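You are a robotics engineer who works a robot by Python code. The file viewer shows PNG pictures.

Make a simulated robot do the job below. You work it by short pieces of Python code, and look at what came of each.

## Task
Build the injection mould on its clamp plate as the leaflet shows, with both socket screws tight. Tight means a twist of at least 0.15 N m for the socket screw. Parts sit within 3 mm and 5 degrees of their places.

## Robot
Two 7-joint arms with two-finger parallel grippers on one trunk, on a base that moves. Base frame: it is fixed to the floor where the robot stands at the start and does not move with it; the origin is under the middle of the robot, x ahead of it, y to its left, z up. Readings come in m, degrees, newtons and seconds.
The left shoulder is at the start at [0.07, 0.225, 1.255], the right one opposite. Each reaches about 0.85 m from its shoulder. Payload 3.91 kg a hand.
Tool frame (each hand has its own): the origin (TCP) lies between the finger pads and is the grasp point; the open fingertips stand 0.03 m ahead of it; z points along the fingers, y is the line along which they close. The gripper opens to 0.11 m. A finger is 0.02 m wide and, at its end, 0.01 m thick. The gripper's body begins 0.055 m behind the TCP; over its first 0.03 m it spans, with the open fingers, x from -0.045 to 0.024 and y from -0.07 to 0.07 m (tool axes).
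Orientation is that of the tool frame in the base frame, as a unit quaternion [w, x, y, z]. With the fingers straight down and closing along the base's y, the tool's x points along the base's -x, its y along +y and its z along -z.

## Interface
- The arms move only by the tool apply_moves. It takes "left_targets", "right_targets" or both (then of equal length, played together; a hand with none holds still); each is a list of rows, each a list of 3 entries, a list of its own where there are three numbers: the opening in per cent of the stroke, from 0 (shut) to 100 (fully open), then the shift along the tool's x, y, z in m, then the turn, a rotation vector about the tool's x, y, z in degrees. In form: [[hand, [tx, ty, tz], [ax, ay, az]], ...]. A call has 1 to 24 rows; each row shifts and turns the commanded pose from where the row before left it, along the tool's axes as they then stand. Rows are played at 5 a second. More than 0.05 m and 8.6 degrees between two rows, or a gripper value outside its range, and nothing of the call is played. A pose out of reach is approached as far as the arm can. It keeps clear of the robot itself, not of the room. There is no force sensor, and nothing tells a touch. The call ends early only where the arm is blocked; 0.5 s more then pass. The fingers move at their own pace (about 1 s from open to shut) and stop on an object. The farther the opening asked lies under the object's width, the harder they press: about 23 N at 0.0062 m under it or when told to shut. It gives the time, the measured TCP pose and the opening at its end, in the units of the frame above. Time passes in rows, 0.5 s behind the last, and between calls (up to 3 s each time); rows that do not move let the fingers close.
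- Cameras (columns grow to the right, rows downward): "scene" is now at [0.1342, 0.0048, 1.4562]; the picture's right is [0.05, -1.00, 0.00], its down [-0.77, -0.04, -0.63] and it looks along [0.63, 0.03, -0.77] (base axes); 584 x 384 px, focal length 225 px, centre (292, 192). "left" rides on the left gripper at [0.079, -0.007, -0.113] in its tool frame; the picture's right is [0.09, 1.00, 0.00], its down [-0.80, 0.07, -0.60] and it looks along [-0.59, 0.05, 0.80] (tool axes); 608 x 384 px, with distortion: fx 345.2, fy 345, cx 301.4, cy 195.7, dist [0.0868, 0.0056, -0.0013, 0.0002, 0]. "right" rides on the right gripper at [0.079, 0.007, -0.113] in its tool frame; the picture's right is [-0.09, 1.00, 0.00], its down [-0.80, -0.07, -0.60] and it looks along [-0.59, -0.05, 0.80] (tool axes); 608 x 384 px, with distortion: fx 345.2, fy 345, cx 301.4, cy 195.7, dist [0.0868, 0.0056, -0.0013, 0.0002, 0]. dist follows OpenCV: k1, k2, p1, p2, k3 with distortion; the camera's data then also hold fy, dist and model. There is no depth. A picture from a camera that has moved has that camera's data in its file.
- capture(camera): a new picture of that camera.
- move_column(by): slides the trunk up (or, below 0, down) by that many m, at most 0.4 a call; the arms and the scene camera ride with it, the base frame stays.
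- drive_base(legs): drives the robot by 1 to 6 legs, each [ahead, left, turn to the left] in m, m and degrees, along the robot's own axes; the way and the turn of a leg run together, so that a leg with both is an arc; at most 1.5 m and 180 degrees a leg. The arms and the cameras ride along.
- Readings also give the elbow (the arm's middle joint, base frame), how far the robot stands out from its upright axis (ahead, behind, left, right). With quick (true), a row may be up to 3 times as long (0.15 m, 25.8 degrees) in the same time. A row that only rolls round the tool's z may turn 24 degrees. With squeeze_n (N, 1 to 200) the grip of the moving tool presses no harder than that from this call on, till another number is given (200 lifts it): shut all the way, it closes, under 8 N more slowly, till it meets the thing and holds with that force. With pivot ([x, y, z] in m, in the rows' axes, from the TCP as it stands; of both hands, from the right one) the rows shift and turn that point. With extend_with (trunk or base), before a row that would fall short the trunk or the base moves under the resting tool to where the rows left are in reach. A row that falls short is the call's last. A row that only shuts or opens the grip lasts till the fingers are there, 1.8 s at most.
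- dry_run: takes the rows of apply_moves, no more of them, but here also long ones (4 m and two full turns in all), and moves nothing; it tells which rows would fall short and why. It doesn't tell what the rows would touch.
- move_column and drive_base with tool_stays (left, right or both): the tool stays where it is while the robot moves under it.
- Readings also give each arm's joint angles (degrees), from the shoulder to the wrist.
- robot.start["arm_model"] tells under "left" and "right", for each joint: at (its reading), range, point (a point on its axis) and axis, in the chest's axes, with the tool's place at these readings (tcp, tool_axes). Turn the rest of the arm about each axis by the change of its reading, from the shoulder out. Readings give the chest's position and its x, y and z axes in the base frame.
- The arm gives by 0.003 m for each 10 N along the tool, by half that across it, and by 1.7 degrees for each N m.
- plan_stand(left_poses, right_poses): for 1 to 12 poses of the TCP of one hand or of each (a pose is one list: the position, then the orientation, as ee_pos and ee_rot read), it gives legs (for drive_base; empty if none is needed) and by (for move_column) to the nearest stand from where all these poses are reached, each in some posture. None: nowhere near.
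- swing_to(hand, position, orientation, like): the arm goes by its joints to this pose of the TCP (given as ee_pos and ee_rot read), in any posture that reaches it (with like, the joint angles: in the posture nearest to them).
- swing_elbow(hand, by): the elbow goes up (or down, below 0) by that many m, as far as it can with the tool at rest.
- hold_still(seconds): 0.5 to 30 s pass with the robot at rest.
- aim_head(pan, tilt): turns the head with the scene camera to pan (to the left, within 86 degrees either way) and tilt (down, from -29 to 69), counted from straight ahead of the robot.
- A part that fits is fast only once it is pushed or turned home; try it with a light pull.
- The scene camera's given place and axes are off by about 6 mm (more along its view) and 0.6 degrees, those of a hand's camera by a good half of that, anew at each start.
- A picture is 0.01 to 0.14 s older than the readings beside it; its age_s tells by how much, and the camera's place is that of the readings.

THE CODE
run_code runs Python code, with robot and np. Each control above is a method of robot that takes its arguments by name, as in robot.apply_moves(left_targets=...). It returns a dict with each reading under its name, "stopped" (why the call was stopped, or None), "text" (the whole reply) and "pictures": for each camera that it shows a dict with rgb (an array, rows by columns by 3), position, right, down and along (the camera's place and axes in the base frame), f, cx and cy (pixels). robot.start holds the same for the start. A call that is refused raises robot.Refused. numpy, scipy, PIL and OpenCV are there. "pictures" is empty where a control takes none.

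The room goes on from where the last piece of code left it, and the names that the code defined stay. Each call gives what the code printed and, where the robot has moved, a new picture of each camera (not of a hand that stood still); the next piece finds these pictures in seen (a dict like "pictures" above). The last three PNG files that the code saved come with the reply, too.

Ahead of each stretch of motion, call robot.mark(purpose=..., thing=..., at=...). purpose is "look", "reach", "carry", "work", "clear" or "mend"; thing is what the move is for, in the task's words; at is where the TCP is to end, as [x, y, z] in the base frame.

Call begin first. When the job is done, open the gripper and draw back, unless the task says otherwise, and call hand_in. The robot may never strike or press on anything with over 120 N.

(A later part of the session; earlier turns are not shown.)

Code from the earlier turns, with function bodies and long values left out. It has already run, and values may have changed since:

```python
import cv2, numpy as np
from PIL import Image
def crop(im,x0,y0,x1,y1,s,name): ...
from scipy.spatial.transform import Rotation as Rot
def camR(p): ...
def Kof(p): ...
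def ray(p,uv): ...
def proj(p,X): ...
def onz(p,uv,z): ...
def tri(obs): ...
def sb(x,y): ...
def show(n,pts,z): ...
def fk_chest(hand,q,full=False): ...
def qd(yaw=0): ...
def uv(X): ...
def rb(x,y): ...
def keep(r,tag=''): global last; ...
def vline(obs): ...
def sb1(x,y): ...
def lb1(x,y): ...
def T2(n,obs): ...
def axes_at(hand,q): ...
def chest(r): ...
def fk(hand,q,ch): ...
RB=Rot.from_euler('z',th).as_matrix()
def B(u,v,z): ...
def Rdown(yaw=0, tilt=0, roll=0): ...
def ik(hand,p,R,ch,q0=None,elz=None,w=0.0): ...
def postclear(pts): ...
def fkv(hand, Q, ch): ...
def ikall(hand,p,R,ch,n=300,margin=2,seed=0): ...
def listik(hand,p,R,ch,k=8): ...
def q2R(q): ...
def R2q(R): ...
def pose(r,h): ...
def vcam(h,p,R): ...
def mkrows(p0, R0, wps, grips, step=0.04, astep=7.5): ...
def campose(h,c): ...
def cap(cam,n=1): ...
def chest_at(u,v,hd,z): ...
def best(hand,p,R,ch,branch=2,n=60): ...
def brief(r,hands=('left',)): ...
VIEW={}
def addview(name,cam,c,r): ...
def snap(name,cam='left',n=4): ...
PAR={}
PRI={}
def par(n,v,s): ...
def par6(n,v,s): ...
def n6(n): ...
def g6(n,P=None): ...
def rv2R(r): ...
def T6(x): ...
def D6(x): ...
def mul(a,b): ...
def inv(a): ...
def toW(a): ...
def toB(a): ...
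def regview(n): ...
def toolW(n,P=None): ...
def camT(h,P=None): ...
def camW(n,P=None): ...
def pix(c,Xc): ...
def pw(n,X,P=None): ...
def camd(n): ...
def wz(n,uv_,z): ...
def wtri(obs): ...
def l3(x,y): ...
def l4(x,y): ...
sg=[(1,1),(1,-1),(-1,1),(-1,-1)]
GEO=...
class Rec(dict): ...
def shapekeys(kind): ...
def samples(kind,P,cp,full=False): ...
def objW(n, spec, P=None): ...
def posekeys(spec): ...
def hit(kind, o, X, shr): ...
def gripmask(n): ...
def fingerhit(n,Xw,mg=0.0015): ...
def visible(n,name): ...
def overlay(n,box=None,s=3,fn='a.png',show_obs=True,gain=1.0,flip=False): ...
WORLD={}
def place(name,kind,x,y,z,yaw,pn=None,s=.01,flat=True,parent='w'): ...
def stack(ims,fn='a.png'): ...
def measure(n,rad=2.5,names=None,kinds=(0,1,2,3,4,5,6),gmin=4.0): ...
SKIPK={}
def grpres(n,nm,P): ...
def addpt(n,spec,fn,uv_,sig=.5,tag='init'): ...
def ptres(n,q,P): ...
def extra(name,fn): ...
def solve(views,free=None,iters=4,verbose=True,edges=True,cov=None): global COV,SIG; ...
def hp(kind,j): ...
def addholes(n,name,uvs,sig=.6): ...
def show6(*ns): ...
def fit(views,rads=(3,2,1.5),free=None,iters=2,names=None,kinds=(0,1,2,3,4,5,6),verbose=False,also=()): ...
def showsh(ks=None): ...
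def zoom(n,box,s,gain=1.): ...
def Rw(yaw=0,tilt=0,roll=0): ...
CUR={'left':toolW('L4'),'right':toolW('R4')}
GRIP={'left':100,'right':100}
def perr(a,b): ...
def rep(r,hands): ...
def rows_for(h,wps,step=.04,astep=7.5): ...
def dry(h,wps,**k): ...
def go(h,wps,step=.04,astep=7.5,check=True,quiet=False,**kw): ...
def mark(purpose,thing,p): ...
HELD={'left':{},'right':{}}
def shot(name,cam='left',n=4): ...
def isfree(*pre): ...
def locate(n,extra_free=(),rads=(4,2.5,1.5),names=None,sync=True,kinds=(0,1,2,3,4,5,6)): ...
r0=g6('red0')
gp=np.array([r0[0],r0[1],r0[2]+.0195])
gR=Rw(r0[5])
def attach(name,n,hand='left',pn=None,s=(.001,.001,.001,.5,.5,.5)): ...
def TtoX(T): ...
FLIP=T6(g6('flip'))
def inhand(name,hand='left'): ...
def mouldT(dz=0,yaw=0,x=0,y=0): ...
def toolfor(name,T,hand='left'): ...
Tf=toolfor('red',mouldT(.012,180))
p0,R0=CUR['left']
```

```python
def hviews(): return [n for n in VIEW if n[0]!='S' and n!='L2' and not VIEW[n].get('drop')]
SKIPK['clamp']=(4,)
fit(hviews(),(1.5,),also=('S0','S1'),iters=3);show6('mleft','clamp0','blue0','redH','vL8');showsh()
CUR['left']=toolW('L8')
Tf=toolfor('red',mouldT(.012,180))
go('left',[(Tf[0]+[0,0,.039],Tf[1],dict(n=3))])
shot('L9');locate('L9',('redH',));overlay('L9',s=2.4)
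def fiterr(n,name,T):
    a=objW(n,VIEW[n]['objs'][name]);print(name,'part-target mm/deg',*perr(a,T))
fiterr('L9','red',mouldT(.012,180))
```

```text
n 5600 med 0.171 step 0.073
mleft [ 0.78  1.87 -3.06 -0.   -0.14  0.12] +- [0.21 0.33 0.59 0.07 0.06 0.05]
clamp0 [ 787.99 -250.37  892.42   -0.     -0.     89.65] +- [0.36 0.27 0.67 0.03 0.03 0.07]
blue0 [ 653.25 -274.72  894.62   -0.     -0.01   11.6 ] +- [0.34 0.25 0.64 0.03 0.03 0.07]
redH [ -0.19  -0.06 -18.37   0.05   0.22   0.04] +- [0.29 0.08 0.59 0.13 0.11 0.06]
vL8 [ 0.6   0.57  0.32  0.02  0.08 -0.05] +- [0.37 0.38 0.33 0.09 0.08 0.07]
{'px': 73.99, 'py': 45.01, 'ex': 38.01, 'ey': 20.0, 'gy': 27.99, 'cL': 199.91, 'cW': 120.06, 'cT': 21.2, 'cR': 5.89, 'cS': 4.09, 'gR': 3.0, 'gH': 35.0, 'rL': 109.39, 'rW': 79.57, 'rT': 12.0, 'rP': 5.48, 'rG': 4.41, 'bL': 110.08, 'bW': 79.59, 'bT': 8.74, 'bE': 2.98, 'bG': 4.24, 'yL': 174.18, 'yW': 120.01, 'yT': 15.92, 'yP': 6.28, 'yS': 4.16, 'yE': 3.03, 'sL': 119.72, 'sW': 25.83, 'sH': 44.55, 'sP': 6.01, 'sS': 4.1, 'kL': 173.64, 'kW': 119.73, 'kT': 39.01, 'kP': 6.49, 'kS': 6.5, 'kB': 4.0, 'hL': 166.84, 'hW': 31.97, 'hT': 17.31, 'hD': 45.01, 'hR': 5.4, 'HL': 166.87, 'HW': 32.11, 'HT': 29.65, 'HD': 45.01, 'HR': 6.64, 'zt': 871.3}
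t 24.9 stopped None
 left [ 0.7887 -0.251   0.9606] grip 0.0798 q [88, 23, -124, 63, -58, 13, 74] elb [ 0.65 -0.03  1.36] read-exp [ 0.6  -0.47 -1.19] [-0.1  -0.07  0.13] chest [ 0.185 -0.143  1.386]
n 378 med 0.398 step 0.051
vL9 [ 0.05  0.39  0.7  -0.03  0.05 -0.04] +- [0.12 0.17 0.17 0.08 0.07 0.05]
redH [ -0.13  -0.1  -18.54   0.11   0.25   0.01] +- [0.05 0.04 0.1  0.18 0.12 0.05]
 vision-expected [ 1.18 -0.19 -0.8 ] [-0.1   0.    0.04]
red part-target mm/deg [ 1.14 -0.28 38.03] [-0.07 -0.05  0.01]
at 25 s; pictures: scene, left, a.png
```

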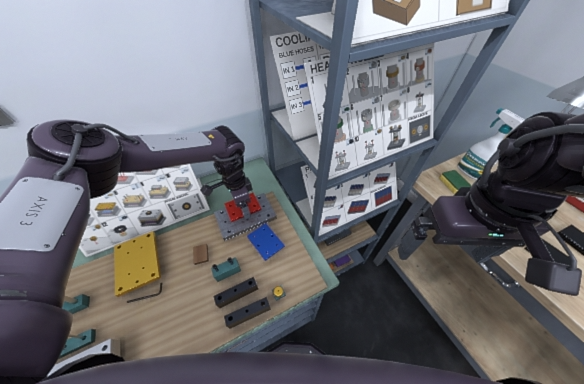

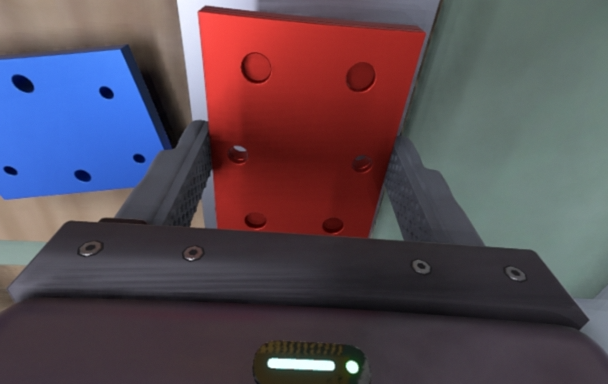

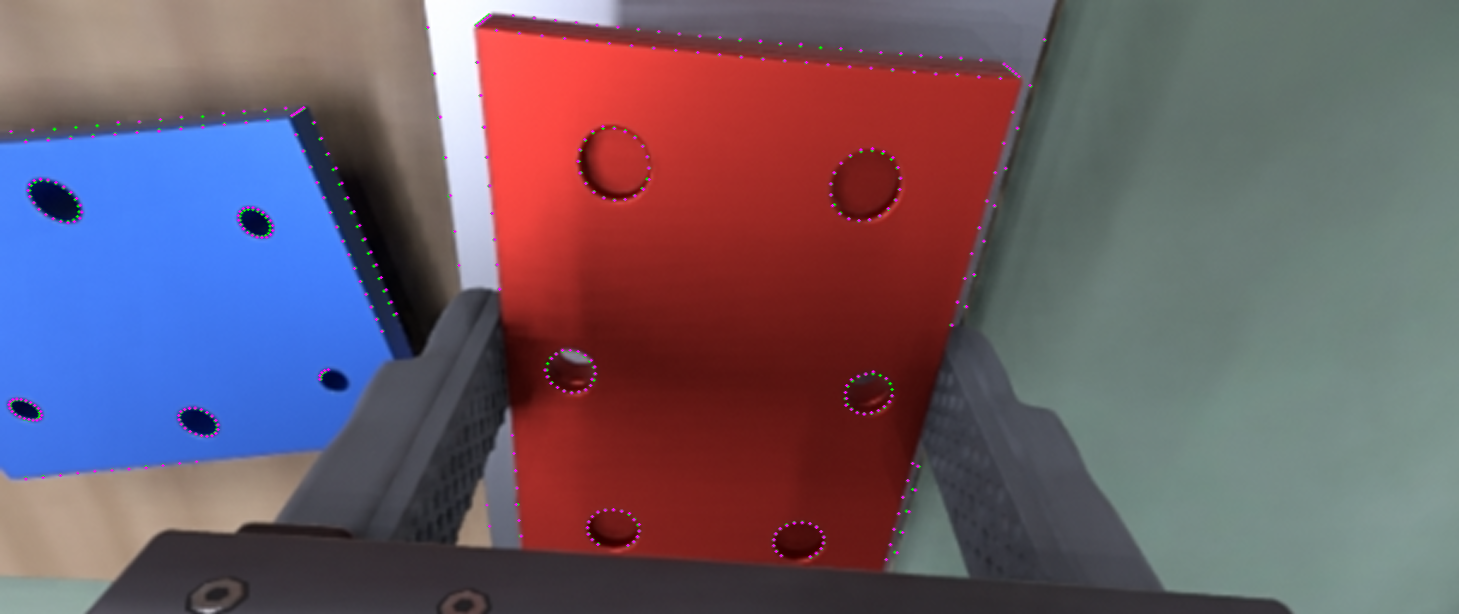

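```python
Tf=toolfor('red',mouldT(.012,180))
go('left',[(Tf[0]+[0,0,.036],Tf[1],dict(n=2))])
shot('L10');locate('L10',('redH',));fiterr('L10','red',mouldT(.012,180))
Image.fromarray(zoom('L10',(200,120,400,200),6,1.3)).save('a.png')
```

```text
t 25.6 stopped None
 left [ 0.7869 -0.2515  0.9603] grip 0.0798 q [88, 23, -123, 63, -58, 13, 74] elb [ 0.65 -0.03  1.37] read-exp [-1.2  -1.12  1.34] [-0.07 -0.12  0.09] chest [ 0.185 -0.143  1.386]
n 365 med 0.371 step 0.046
vL10 [ 0.07  0.28 -0.09 -0.02  0.02 -0.02] +- [0.12 0.16 0.16 0.08 0.07 0.05]
redH [ -0.13  -0.1  -18.55   0.11   0.25   0.02] +- [0.05 0.04 0.1  0.18 0.13 0.05]
 vision-expected [-0.53 -0.71  1.23] [-0.02 -0.12  0.04]
red part-target mm/deg [-0.48 -0.72 37.22] [-0.02 -0.12  0.05]
at 26 s; pictures: scene, a.png
```

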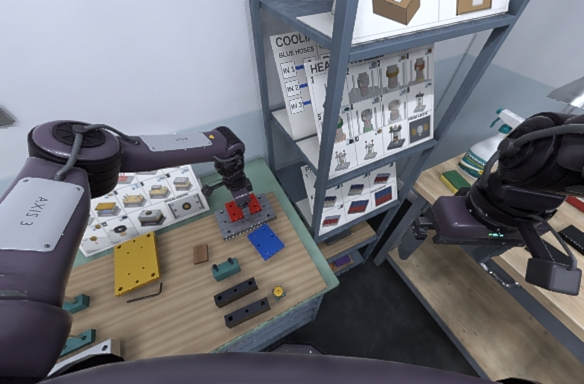

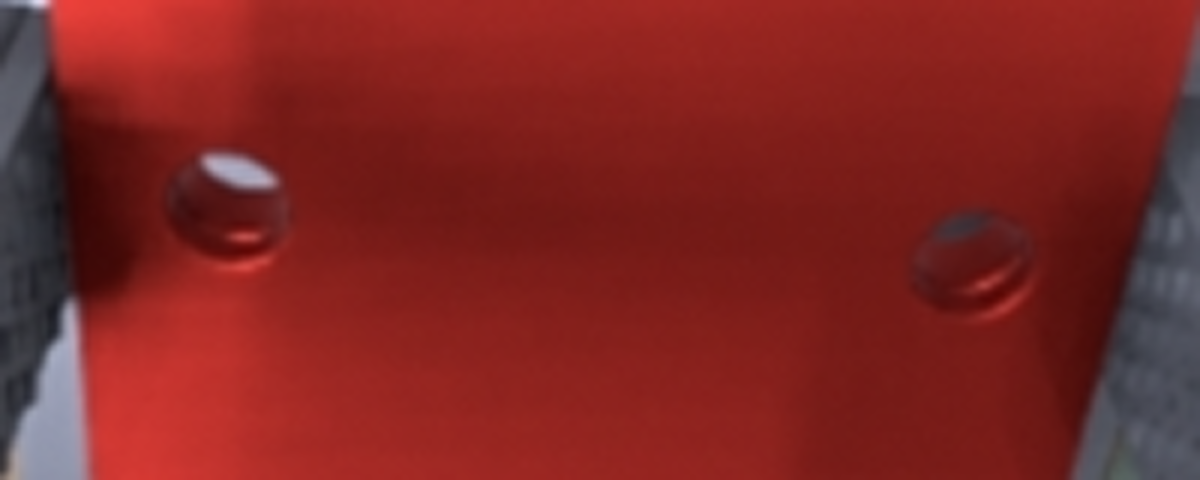

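```python
Tf=toolfor('red',mouldT(.012,180))
go('left',[(Tf[0]+[0,0,.0365],Tf[1],dict(n=1)),(Tf[0]+[0,0,.030],Tf[1],dict(n=3))])
shot('L11');locate('L11',('redH',));fiterr('L11','red',mouldT(.012,180))
Image.fromarray(zoom('L11',(200,120,400,200),6,1.3)).save('a.png')
```

```text
t 26.6 stopped None
 left [ 0.787  -0.2505  0.9544] grip 0.0798 q [88, 23, -124, 62, -58, 13, 74] elb [ 0.65 -0.03  1.36] read-exp [-1.1  -0.1   1.43] [-0.07 -0.13  0.1 ] chest [ 0.185 -0.143  1.386]
n 353 med 0.312 step 0.033
vL11 [ 0.84  0.2   0.4  -0.02  0.05 -0.05] +- [0.12 0.16 0.16 0.08 0.07 0.05]
redH [ -0.14  -0.09 -18.53   0.03   0.26   0.02] +- [0.05 0.04 0.11 0.19 0.13 0.05]
 vision-expected [-0.51  0.09  1.73] [ 0.   -0.08  0.02]
red part-target mm/deg [-0.48  0.1  31.75] [0.01 0.01 0.02]
at 27 s; pictures: scene, left, a.png
```

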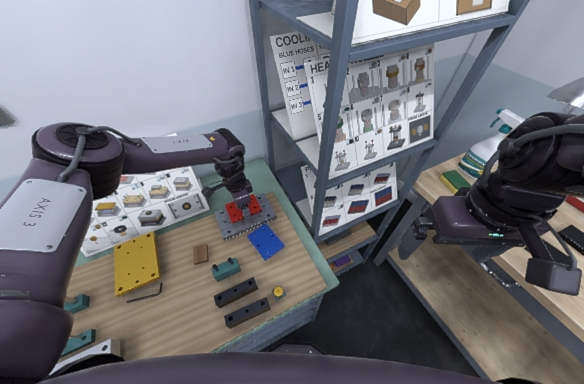

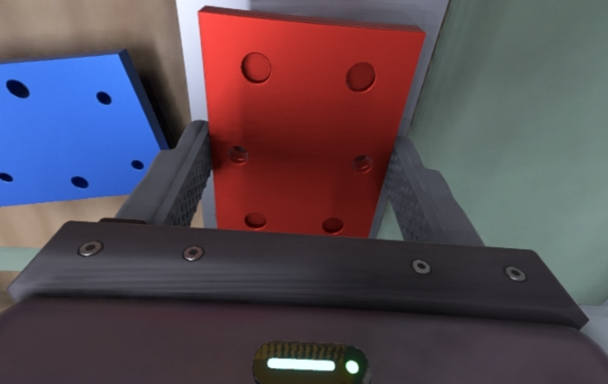

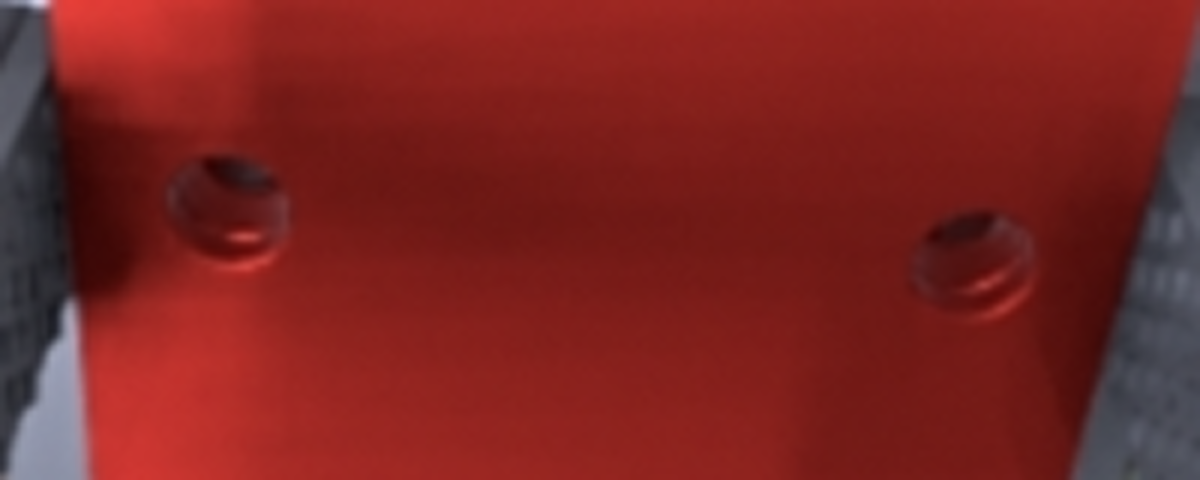

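```python
p,R=CUR['left']
go('left',[(p+[0.0003,0,-.009],R,dict(n=4))])
shot('L12');locate('L12',('redH',));fiterr('L12','red',mouldT(.012,180))
Image.fromarray(zoom('L12',(200,120,400,200),6,1.3)).save('a.png')
```

```text
t 27.7 stopped None
 left [ 0.7887 -0.2512  0.9465] grip 0.0798 q [86, 22, -124, 61, -57, 13, 73] elb [ 0.64 -0.03  1.36] read-exp [ 0.78 -0.82  0.8 ] [-0.07 -0.05 -0.08] chest [ 0.185 -0.143  1.386]
n 331 med 0.36 step 0.044
vL12 [0.02 0.37 0.13 0.02 0.06 0.01] +- [0.12 0.16 0.15 0.08 0.08 0.06]
redH [ -0.14  -0.1  -18.44  -0.01   0.24   0.01] +- [0.05 0.04 0.11 0.18 0.13 0.05]
 vision-expected [ 0.65 -0.19  0.28] [-0.03  0.05 -0.01]
red part-target mm/deg [ 0.45 -0.1  23.12] [-0.04  0.09 -0.  ]
at 28 s; pictures: scene, left, a.png
```

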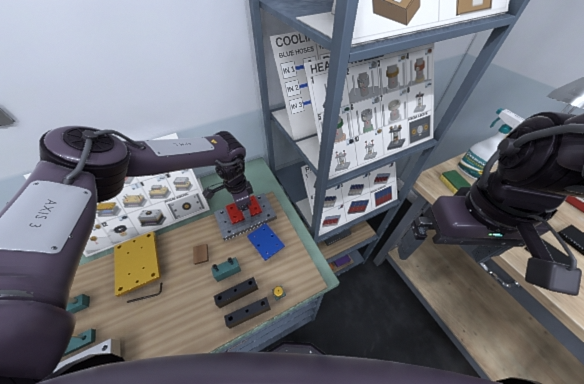

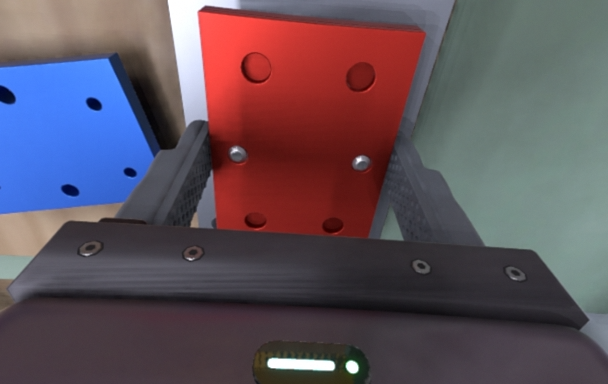

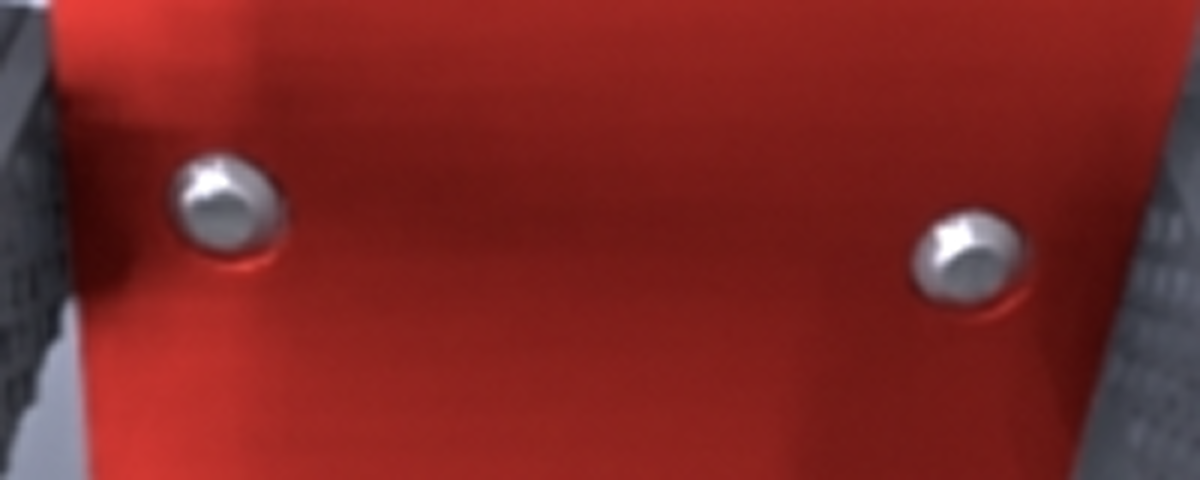

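```python
Tf=toolfor('red',mouldT(.012,180))
go('left',[(Tf[0]+[0,0,-.0015],Tf[1],dict(n=5))])
shot('L13');locate('L13',('redH',));fiterr('L13','red',mouldT(.012,180))
```

```text
t 29.0 stopped None
 left [ 0.7878 -0.2495  0.924 ] grip 0.0798 q [84, 20, -126, 57, -54, 15, 73] elb [ 0.64 -0.05  1.35] read-exp [-0.26  0.9   2.64] [0.08 0.01 0.09] chest [ 0.183 -0.143  1.386]
n 269 med 0.336 step 0.034
vL13 [ 0.12  0.26  0.13 -0.02 -0.02  0.02] +- [0.11 0.18 0.14 0.09 0.08 0.07]
redH [ -0.18  -0.1  -18.46   0.12   0.3    0.01] +- [0.05 0.04 0.12 0.22 0.13 0.05]
 vision-expected [-0.08  0.6   2.86] [0.11 0.01 0.16]
red part-target mm/deg [-0.08  0.67  1.34] [ 0.17 -0.12  0.17]
at 29 s; pictures: scene, left
```

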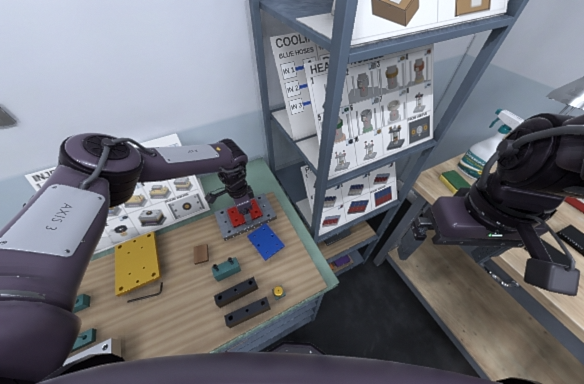

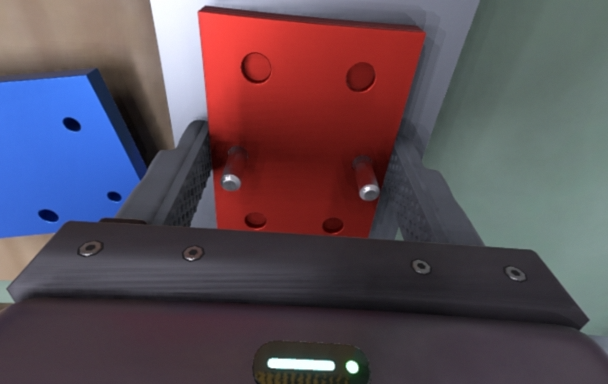

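```python
def lz(box,s): return lambda x,y:(box[0]+(x+.5)/s-.5,box[1]+(y+.5)/s-.5)
z3=lz((420,20),7)
Th=T6(g6('hold0'));PINS=[Th[0]+Th[1]@[(i-1.5)*.045,0,0] for i in range(4)];print(np.array(PINS))
for a,b in zip([(638,358),(790,372),(938,382)],[(375,325),(758,386),(1147,442)]): print(wtri([('L1',lb1(*a)),('L3',z3(*b))]))
Th=T6(g6('Hold0'));PILS=[Th[0]+Th[1]@[(i-1.5)*.045,0,0] for i in range(4)];print(np.array(PILS))
z3=lz((450,140),7)
print(wtri([('L1',lb1(941,718)),('L3',z3(698,1165-634))]))
p,R=CUR['left']
for yaw in(-90,-45,0,30):
  for i in(0,3):
    print(yaw,i,end=' ');dry('left',[(p+[0,0,.08],R),(PINS[i]+[0,0,.12],Rw(yaw)),(PINS[i]+[0,0,.06],Rw(yaw))],step=.3,astep=60)
```

```text
[[0.6185 0.2581 0.8886]
 [0.619  0.3031 0.8886]
 [0.6195 0.3481 0.8886]
 [0.62   0.3931 0.8886]]
(array([0.6182, 0.2584, 0.9483]), [array([0. , 0.1]), array([-0. , -0.1])])
(array([0.6191, 0.3037, 0.9477]), [array([-0. , -0.1]), array([0. , 0.2])])
(array([0.6193, 0.348 , 0.9481]), [array([0. , 0.2]), array([-0. , -0.2])])
[[0.7238 0.2769 0.9006]
 [0.7243 0.3219 0.9006]
 [0.7248 0.3669 0.9006]
 [0.7252 0.4119 0.9006]]
(array([0.7254, 0.3678, 0.9809]), [array([0.4, 1.2]), array([-0.4, -1.3])])
-90 0 4 rows: every row is in reach
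-90 3 5 rows: every row is in reach
-45 0 4 rows: every row is in reach
-45 3 5 rows: every row is in reach
0 0 4 rows: every row is in reach
0 3 5 rows: every row is in reach
30 0 5 rows: every row is in reach
30 3 5 rows: every row is in reach
at 29 s; pictures: scene
```

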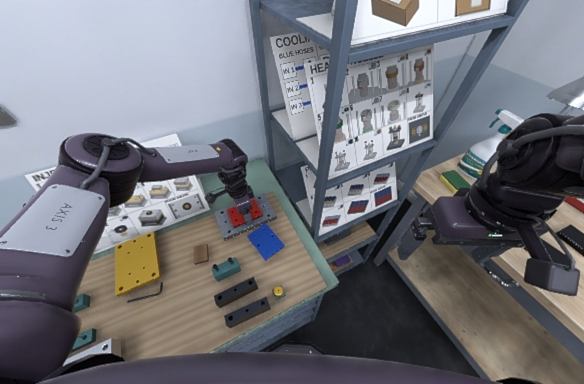

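```python
def seat(name,kind,dz,yaw=0,x=0,y=0,hand='left',s=(.0006,.0006,.001,.1,.1,.7)):
    HELD[hand].pop(name,None);pn=name+'M';par6(pn,[x,y,dz,0,0,yaw],s);WORLD[name]=(kind,pn,WORLD['clamp'])
p,R=CUR['left']
mark('clear','red ejector plate',p+[0,.04,.07])
go('left',[(p,R,dict(g=92,n=2)),(p+[0,0,.03],R),(p+[0,.045,.075],R,dict(g=60))])
seat('red','red',.012,180)
shot('L14');locate('L14',('redM',));overlay('L14',s=2.4)
```

```text
t 31.3 stopped None
 left [ 0.7884 -0.2036  0.9973] grip 0.0656 q [94, 34, -123, 75, -60, 11, 73] elb [0.65 0.02 1.39] read-exp [ 0.4   1.2  -1.92] [ 0.06 -0.24 -0.07] chest [ 0.185 -0.144  1.387]
n 514 med 0.295 step 0.028
vL14 [ 0.08  0.34 -0.08 -0.12 -0.02 -0.11] +- [0.12 0.13 0.16 0.06 0.05 0.03]
redM [  0.3    0.09  12.02  -0.    -0.02 179.98] +- [0.14 0.07 0.25 0.09 0.09 0.07]
 vision-expected [ 0.51  1.42 -1.7 ] [-0.05 -0.22 -0.2 ]
at 31 s; pictures: scene, left, a.png
```

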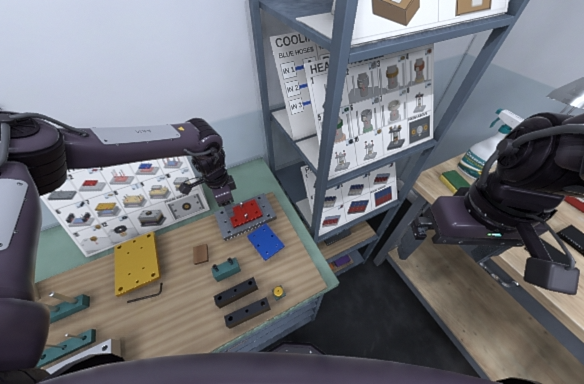

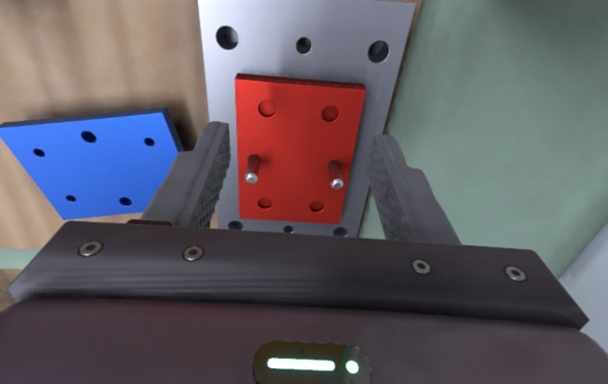

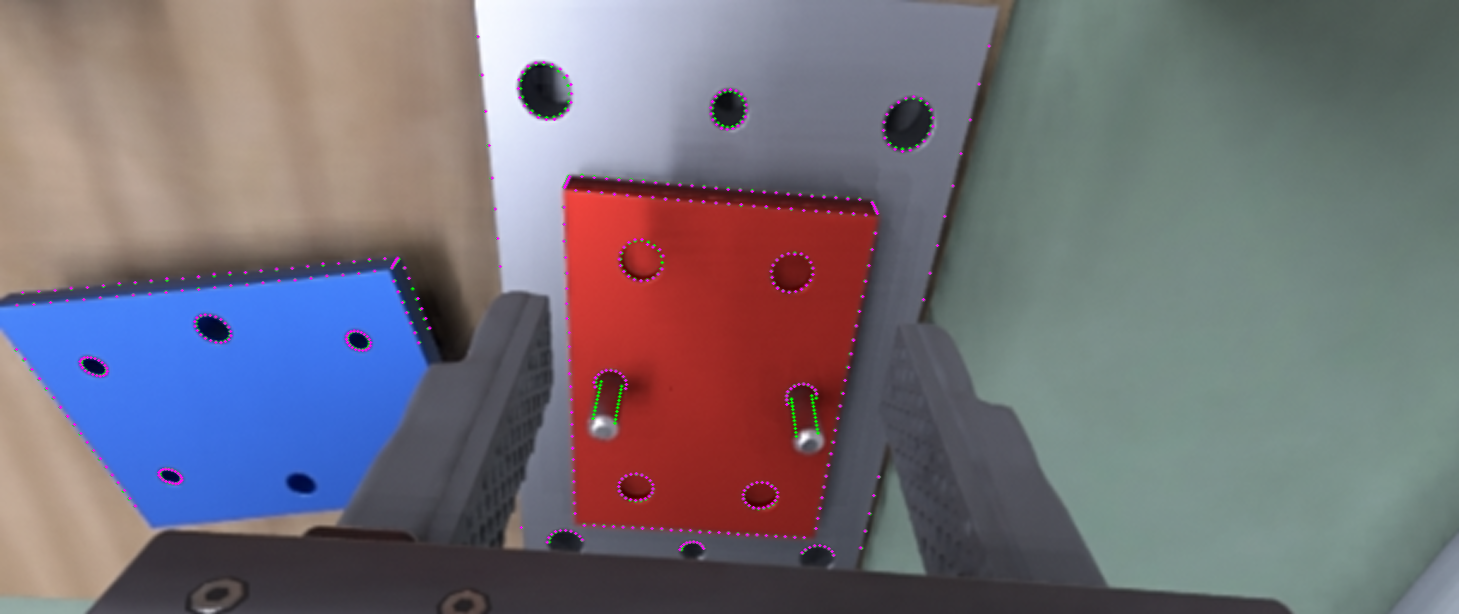

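```python
par('gR',.004,.0002);par('pR',.0025,.0005);par('pL',.075,.004);par('phR',.005,.0006);par('phH',.005,.002)
GEO['pin']=lambda P:[('cyl',0,0,P['pR'],-P['pL']+P['phH'],-.0015,0),('cyl',0,0,P['phR'],-P['pL'],-P['pL']+P['phH'],3)]
for i in range(4): place('pin%d'%i,'pin',PINS[i][0],PINS[i][1],.948,0,s=.0006,flat=False);PRI['pin%d0.5'%i]=(0,0)
gp=PINS[0]*[1,1,0]+[0,0,.948+.006];gR=Rw(-0.7)
mark('reach','ejector pin',gp)
go('left',[(gp+[0,-.02,.065],gR,dict(g=24)),(gp+[0,0,.035],gR)],step=.048,astep=8.3)
shot('L15');locate('L15',names=['hold','Hold','cav','yel']);overlay('L15',s=2.4)
Image.fromarray(zoom('L15',(200,40,500,200),5,1.1)).save('b.png')
```

```text
t 34.8 stopped None
 left [0.6166 0.2583 0.984 ] grip 0.0261 q [90, 121, -116, 106, -64, -7, 103] elb [0.37 0.32 1.38] read-exp [-1.83  0.12 -5.  ] [ 0.12 -0.11  0.06] chest [ 0.183 -0.14   1.384]
n 422 med 0.167 step 0.001
vL15 [ 0.33 -0.95 -0.01  0.07 -0.02  0.03] +- [0.07 0.08 0.08 0.03 0.05 0.02]
 vision-expected [-0.36 -0.8  -3.92] [ 0.22 -0.06  0.13]
at 35 s; pictures: scene, left, a.png, b.png
```

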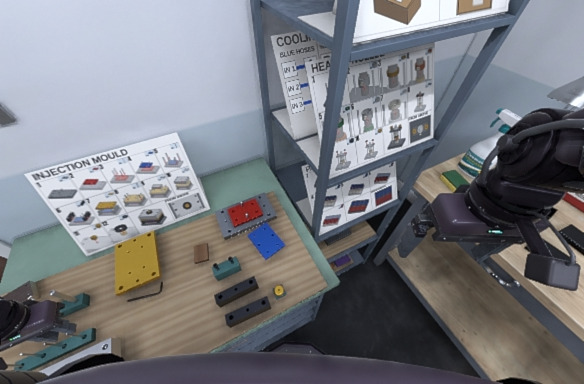

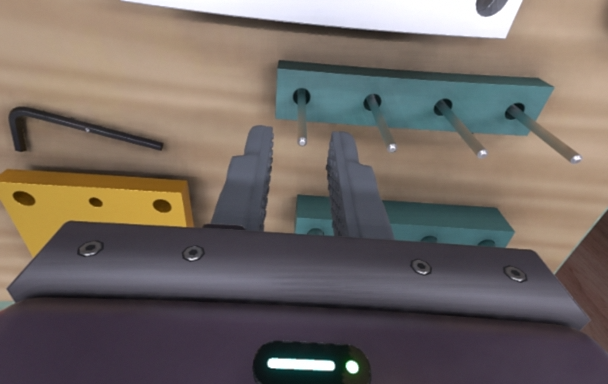

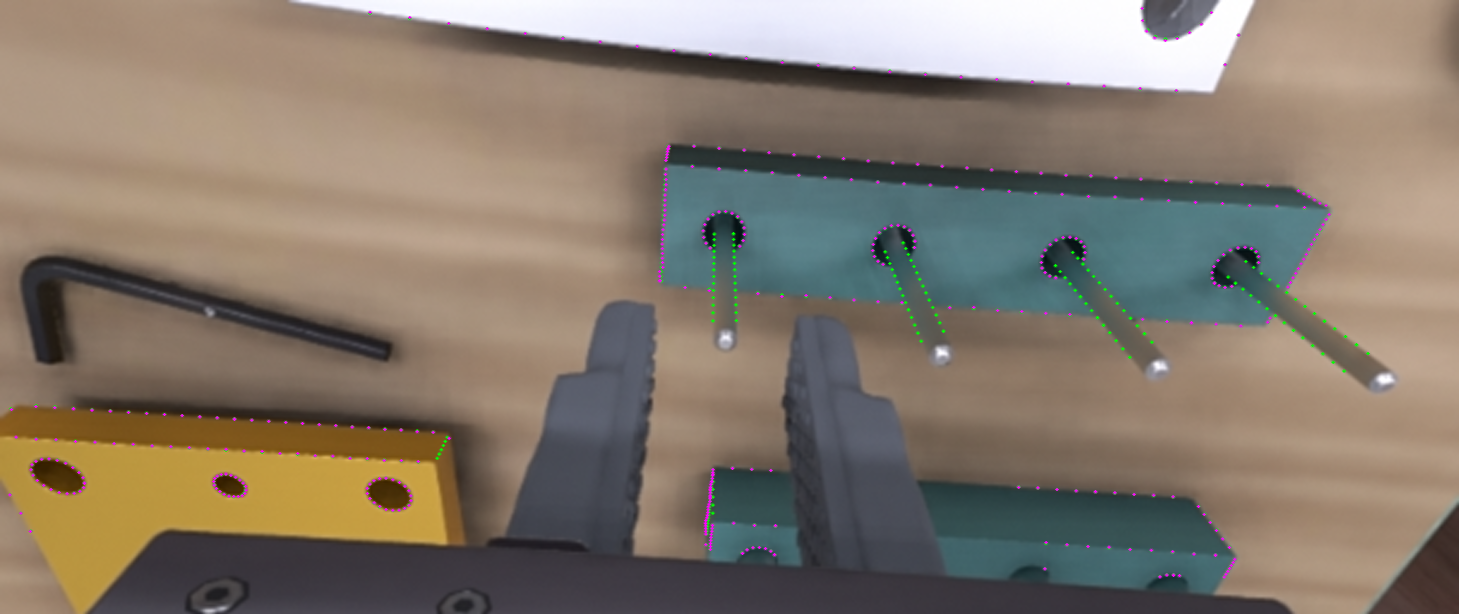

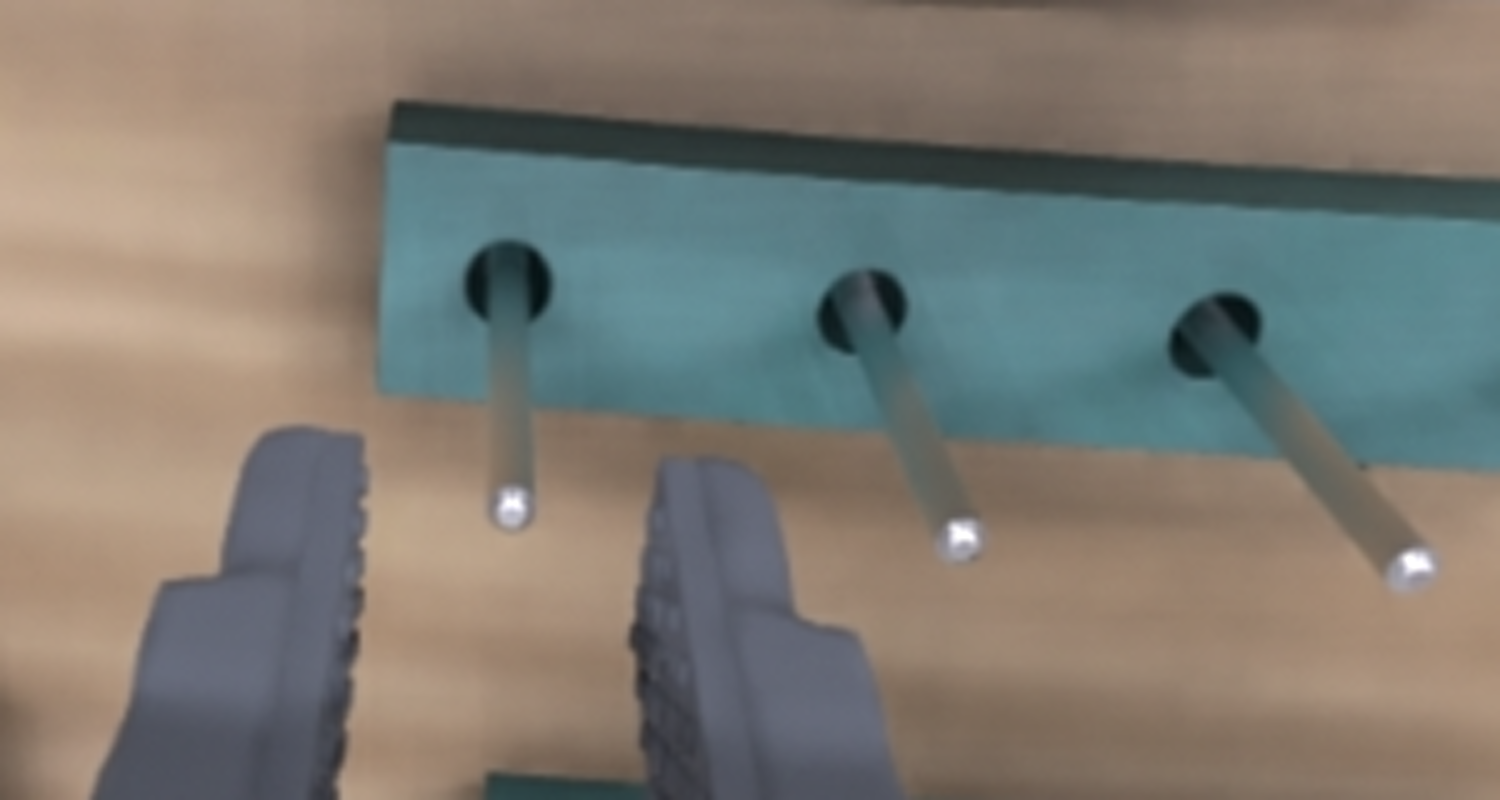

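```python
locate('L15',('pin0%d'%0 if False else 'pin00',),names=['hold','Hold','cav','yel','pin0'],rads=(1.5,))
go('left',[(gp,gR,dict(n=3)),(gp,gR,dict(g=0))])
shot('L16');locate('L16',names=['hold','Hold','cav','yel'])
Image.fromarray(zoom('L16',(220,60,420,240),5,1.2)).save('a.png')
attach('pin0','L16',s=(.001,.0005,.001,1,1,0));PRI['pin0H.5']=(PAR['pin0H.5'],0);show6('pin0H')
p,R=CUR['left']
mark('carry','ejector pin',mouldT(.012+.075,0,.038,.02)[0])
go('left',[(p+[0,0,.025],R,dict(n=2)),(p+[0,0,.06],R)])
shot('L17');locate('L17',names=['hold','Hold','cav','yel'])
Image.fromarray(zoom('L17',(240,60,370,200),8,1.2)).save('b.png');overlay('L17',(240,60,370,200),8,'c.png')
```

```text
n 447 med 0.168 step 0.025
vL15 [ 0.33 -0.95 -0.01  0.07 -0.02  0.03] +- [0.07 0.08 0.08 0.03 0.05 0.02]
pin00 [618.49 258.25 948.    -0.1   -0.08   0.  ] +- [0.59 0.26 0.6  0.37 1.86 0.  ]
 vision-expected [-0.36 -0.8  -3.92] [ 0.22 -0.06  0.13]
t 36.5 stopped None
 left [0.6171 0.2578 0.9544] grip 0.0037 q [90, 118, -123, 103, -58, -7, 103] elb [0.38 0.32 1.37] read-exp [-1.38 -0.34  0.4 ] [0.11 0.01 0.06] chest [ 0.182 -0.14   1.384]
n 264 med 0.186 step 0.006
vL16 [-0.25 -0.15  0.97  0.12  0.    0.02] +- [0.05 0.08 0.1  0.04 0.05 0.02]
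 vision-expected [-1.3  -0.98  1.11] [0.23 0.02 0.12]
pin0H [ 1.33  1.08 -7.11 -0.32 -0.1   0.58] +- [0. 0. 0. 0. 0. 0.]
t 37.7 stopped None
 left [0.6197 0.2574 1.0136] grip 0.0036 q [90, 123, -111, 108, -70, -6, 104] elb [0.36 0.32 1.38] read-exp [ 2.57  0.21 -1.51] [-0.11 -0.01 -0.06] chest [ 0.183 -0.139  1.384]
n 480 med 0.163 step 0.002
vL17 [-0.13  0.36  0.83  0.1  -0.02  0.02] +- [0.11 0.11 0.1  0.03 0.05 0.02]
 vision-expected [ 2.75 -0.35 -0.75] [-0.07  0.05 -0.03]
at 38 s; pictures: scene, left, a.png, b.png, c.png
```

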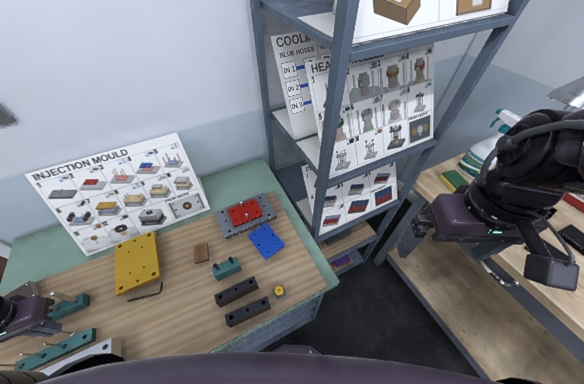

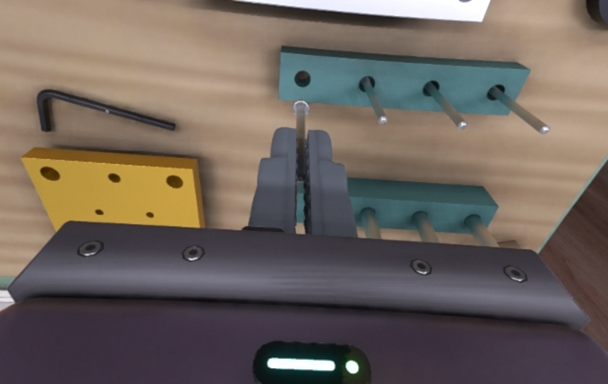

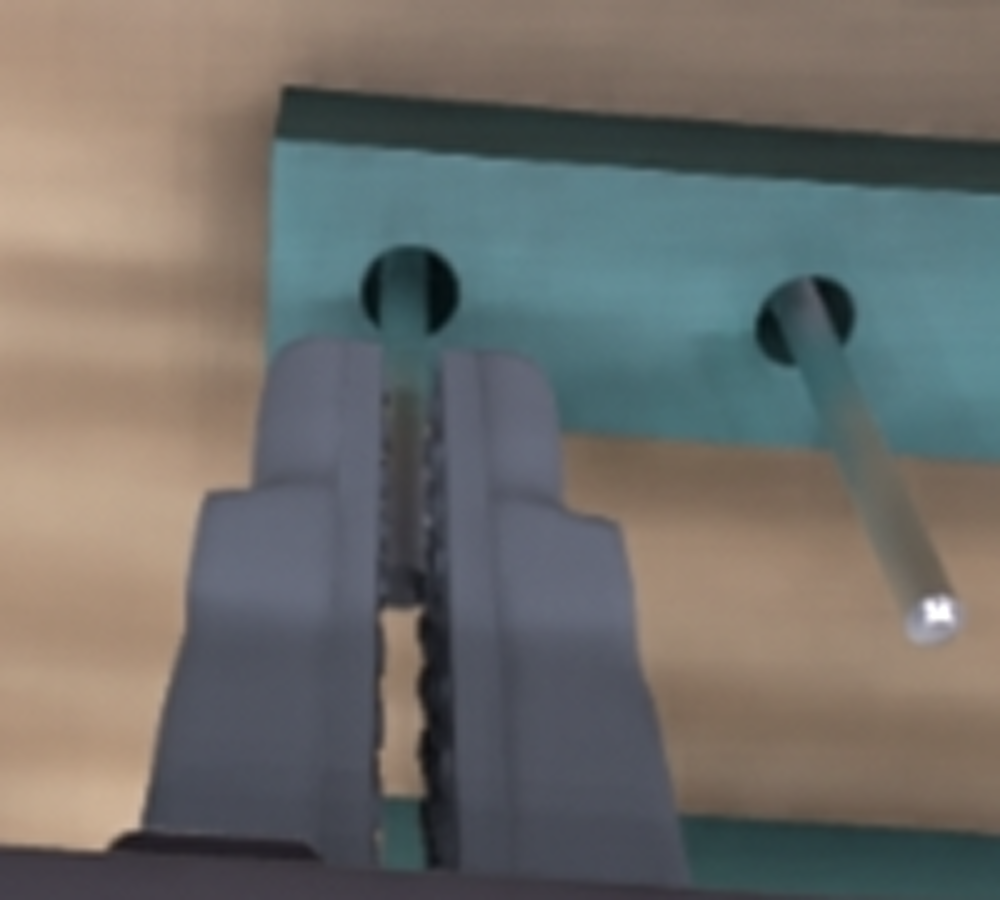

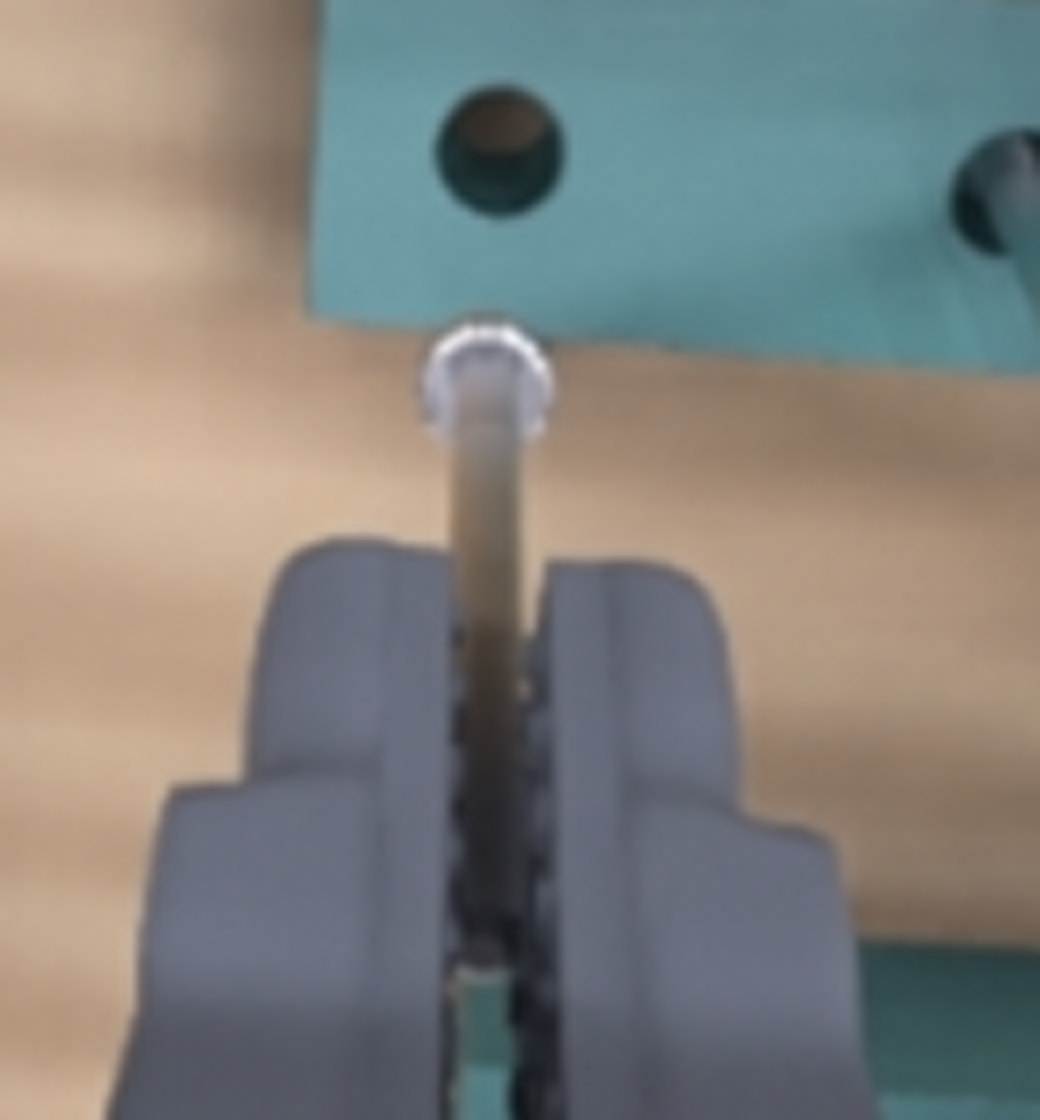

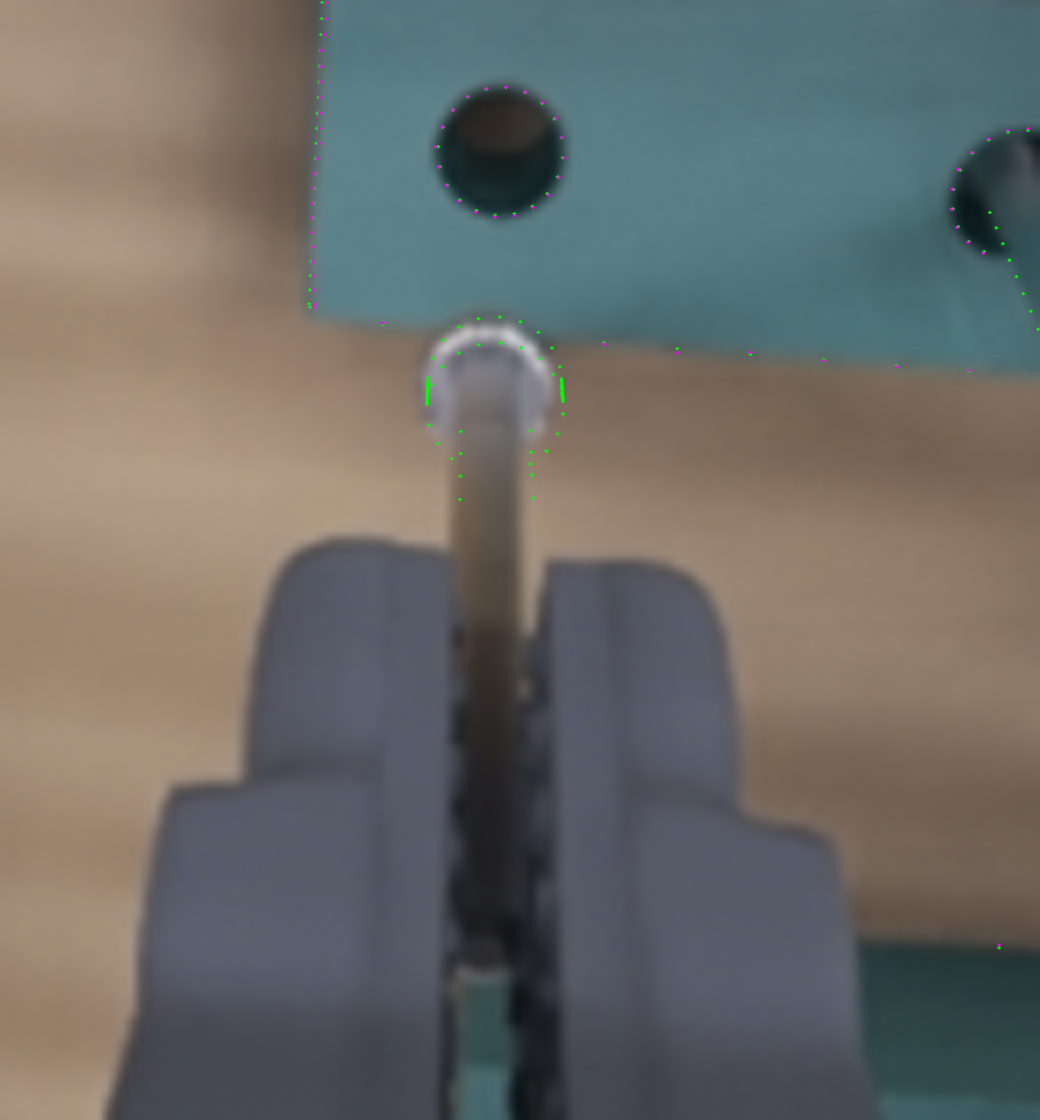

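```python
print(PAR['zt'],PAR['hT'],PAR['hold0.2'])
par('pL',.0767,0);par('phH',.004,.0007);par('phR',.0048,.0003)
GEO['pin']=lambda P:[('cyl',0,0,P['pR'],-P['pL']+P['phH']+.003,-.0015,0),('cyl',0,0,P['phR'],-P['pL'],-P['pL']+P['phH'],3)]
SKIPK['pin']=(5,)
def pinprior(pn,x,z,sx=.0003):
    par6(pn,[x,0,z,0,0,0],[sx,.00015,.0002,.3,1.0,0])
pinprior('pin0H',.00133,-.0071)
for n in('L15','L16'):
    VIEW[n]['obs'].pop('pin0',None)
locate('L17',('pin0H','phR','pR'),names=['hold','Hold','cav','yel','pin0'],rads=(2,1.5));showsh(['phR','pR'])
overlay('L17',(280,85,325,125),20,'a.png')
def tipW(n,name,L):
    T=objW(n,VIEW[n]['objs'][name]);return T[0]-T[1][:,2]*L,T[1][:,2]
def pocket(a,b): return mul(objW('L14',WORLD['red']),T6([a*.038,b*.02,0,0,0,0]))[0]
for a,b in sg: print(a,b,pocket(a,b))
def rodtool(name,L,target,yaw,hand='left'):
    # tool pose that puts the rod's lower end on target, rod upright
    H=inhand(name,hand);R=Rw(yaw);ax=R@H[1][:,2];c=np.cross(ax,[0,0,1]);R=rv2R(c)@R
    return np.array(target)-R@(H[0]-H[1][:,2]*L),R
```

```text
0.8712975528600465 0.01731030074506055 0.8886077151062906
n 532 med 0.153 step 0.025
vL17 [-0.13  0.35  0.83  0.1  -0.02  0.02] +- [0.11 0.11 0.1  0.03 0.05 0.02]
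pin0H [ 1.4   0.01 -7.09  0.2  -0.9   0.  ] +- [0.29 0.14 0.2  0.12 0.29 0.  ]
 vision-expected [ 2.75 -0.35 -0.75] [-0.07  0.05 -0.03]
{'phR': 4.83, 'pR': 2.39}
1 1 [ 0.8077 -0.2882  0.9044]
1 -1 [ 0.7677 -0.2879  0.9044]
-1 1 [ 0.8081 -0.2122  0.9045]
-1 -1 [ 0.7681 -0.2119  0.9044]
at 38 s; pictures: a.png
```

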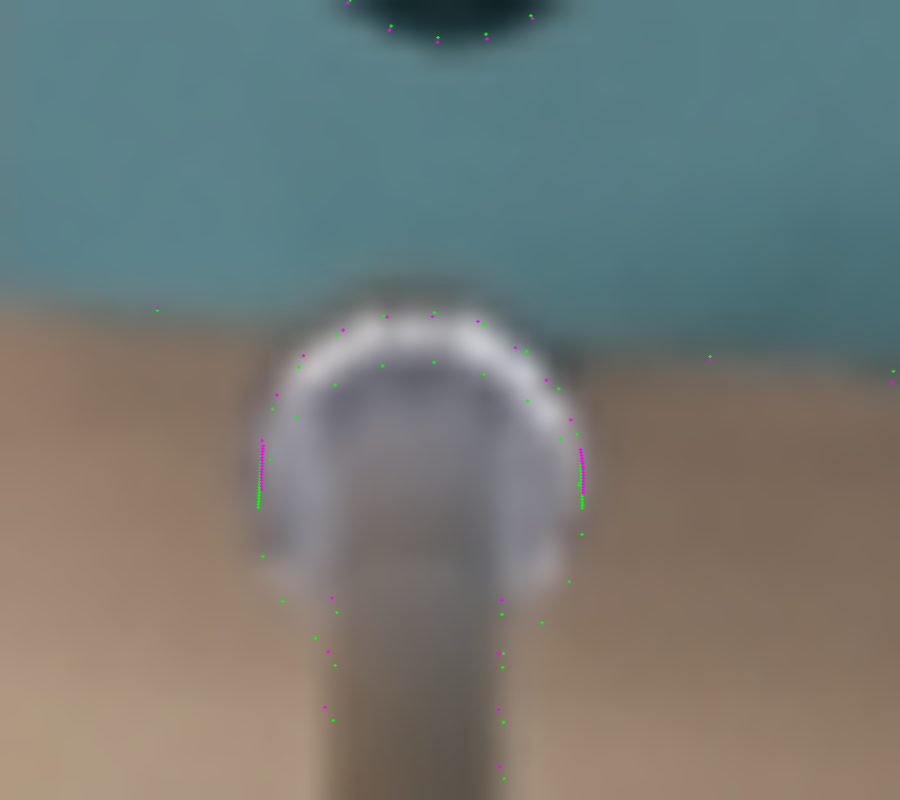

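```python
PAR['pin0H.4']=-0.3
PK=pocket(1,1)
T=rodtool('pin0',.0767,PK+[0,0,.014],-75)
go('left',[(T[0]+[-.01,.04,.03],T[1]),(T[0],T[1],dict(n=2))],step=.048,astep=8.3)
shot('L18');locate('L18',names=['red','clamp','blue']);overlay('L18',s=2.4)
print(tipW('L18','pin0',.0767)[0]-PK)
Image.fromarray(np.hstack([zoom('L18',(275,75,330,130),12,1.2),overlay('L18',(275,75,330,130),12,None)])).save('b.png')
```

```text
t 41.6 stopped None
 left [ 0.8016 -0.2876  1.0062] grip 0.0036 q [87, 18, -112, 52, -70, 12, 82] elb [ 0.64 -0.06  1.36] read-exp [-5.71 -0.75  3.97] [-0.14  0.07  0.23] chest [ 0.186 -0.143  1.383]
n 245 med 0.628 step 0.121
vL18 [ 0.48 -0.61  0.07 -0.01 -0.01 -0.14] +- [0.15 0.18 0.17 0.09 0.07 0.04]
 vision-expected [-5.05 -1.74  4.04] [-0.23  0.08  0.03]
[-0.0052 -0.0021  0.018 ]
at 42 s; pictures: scene, left, a.png, b.png
```

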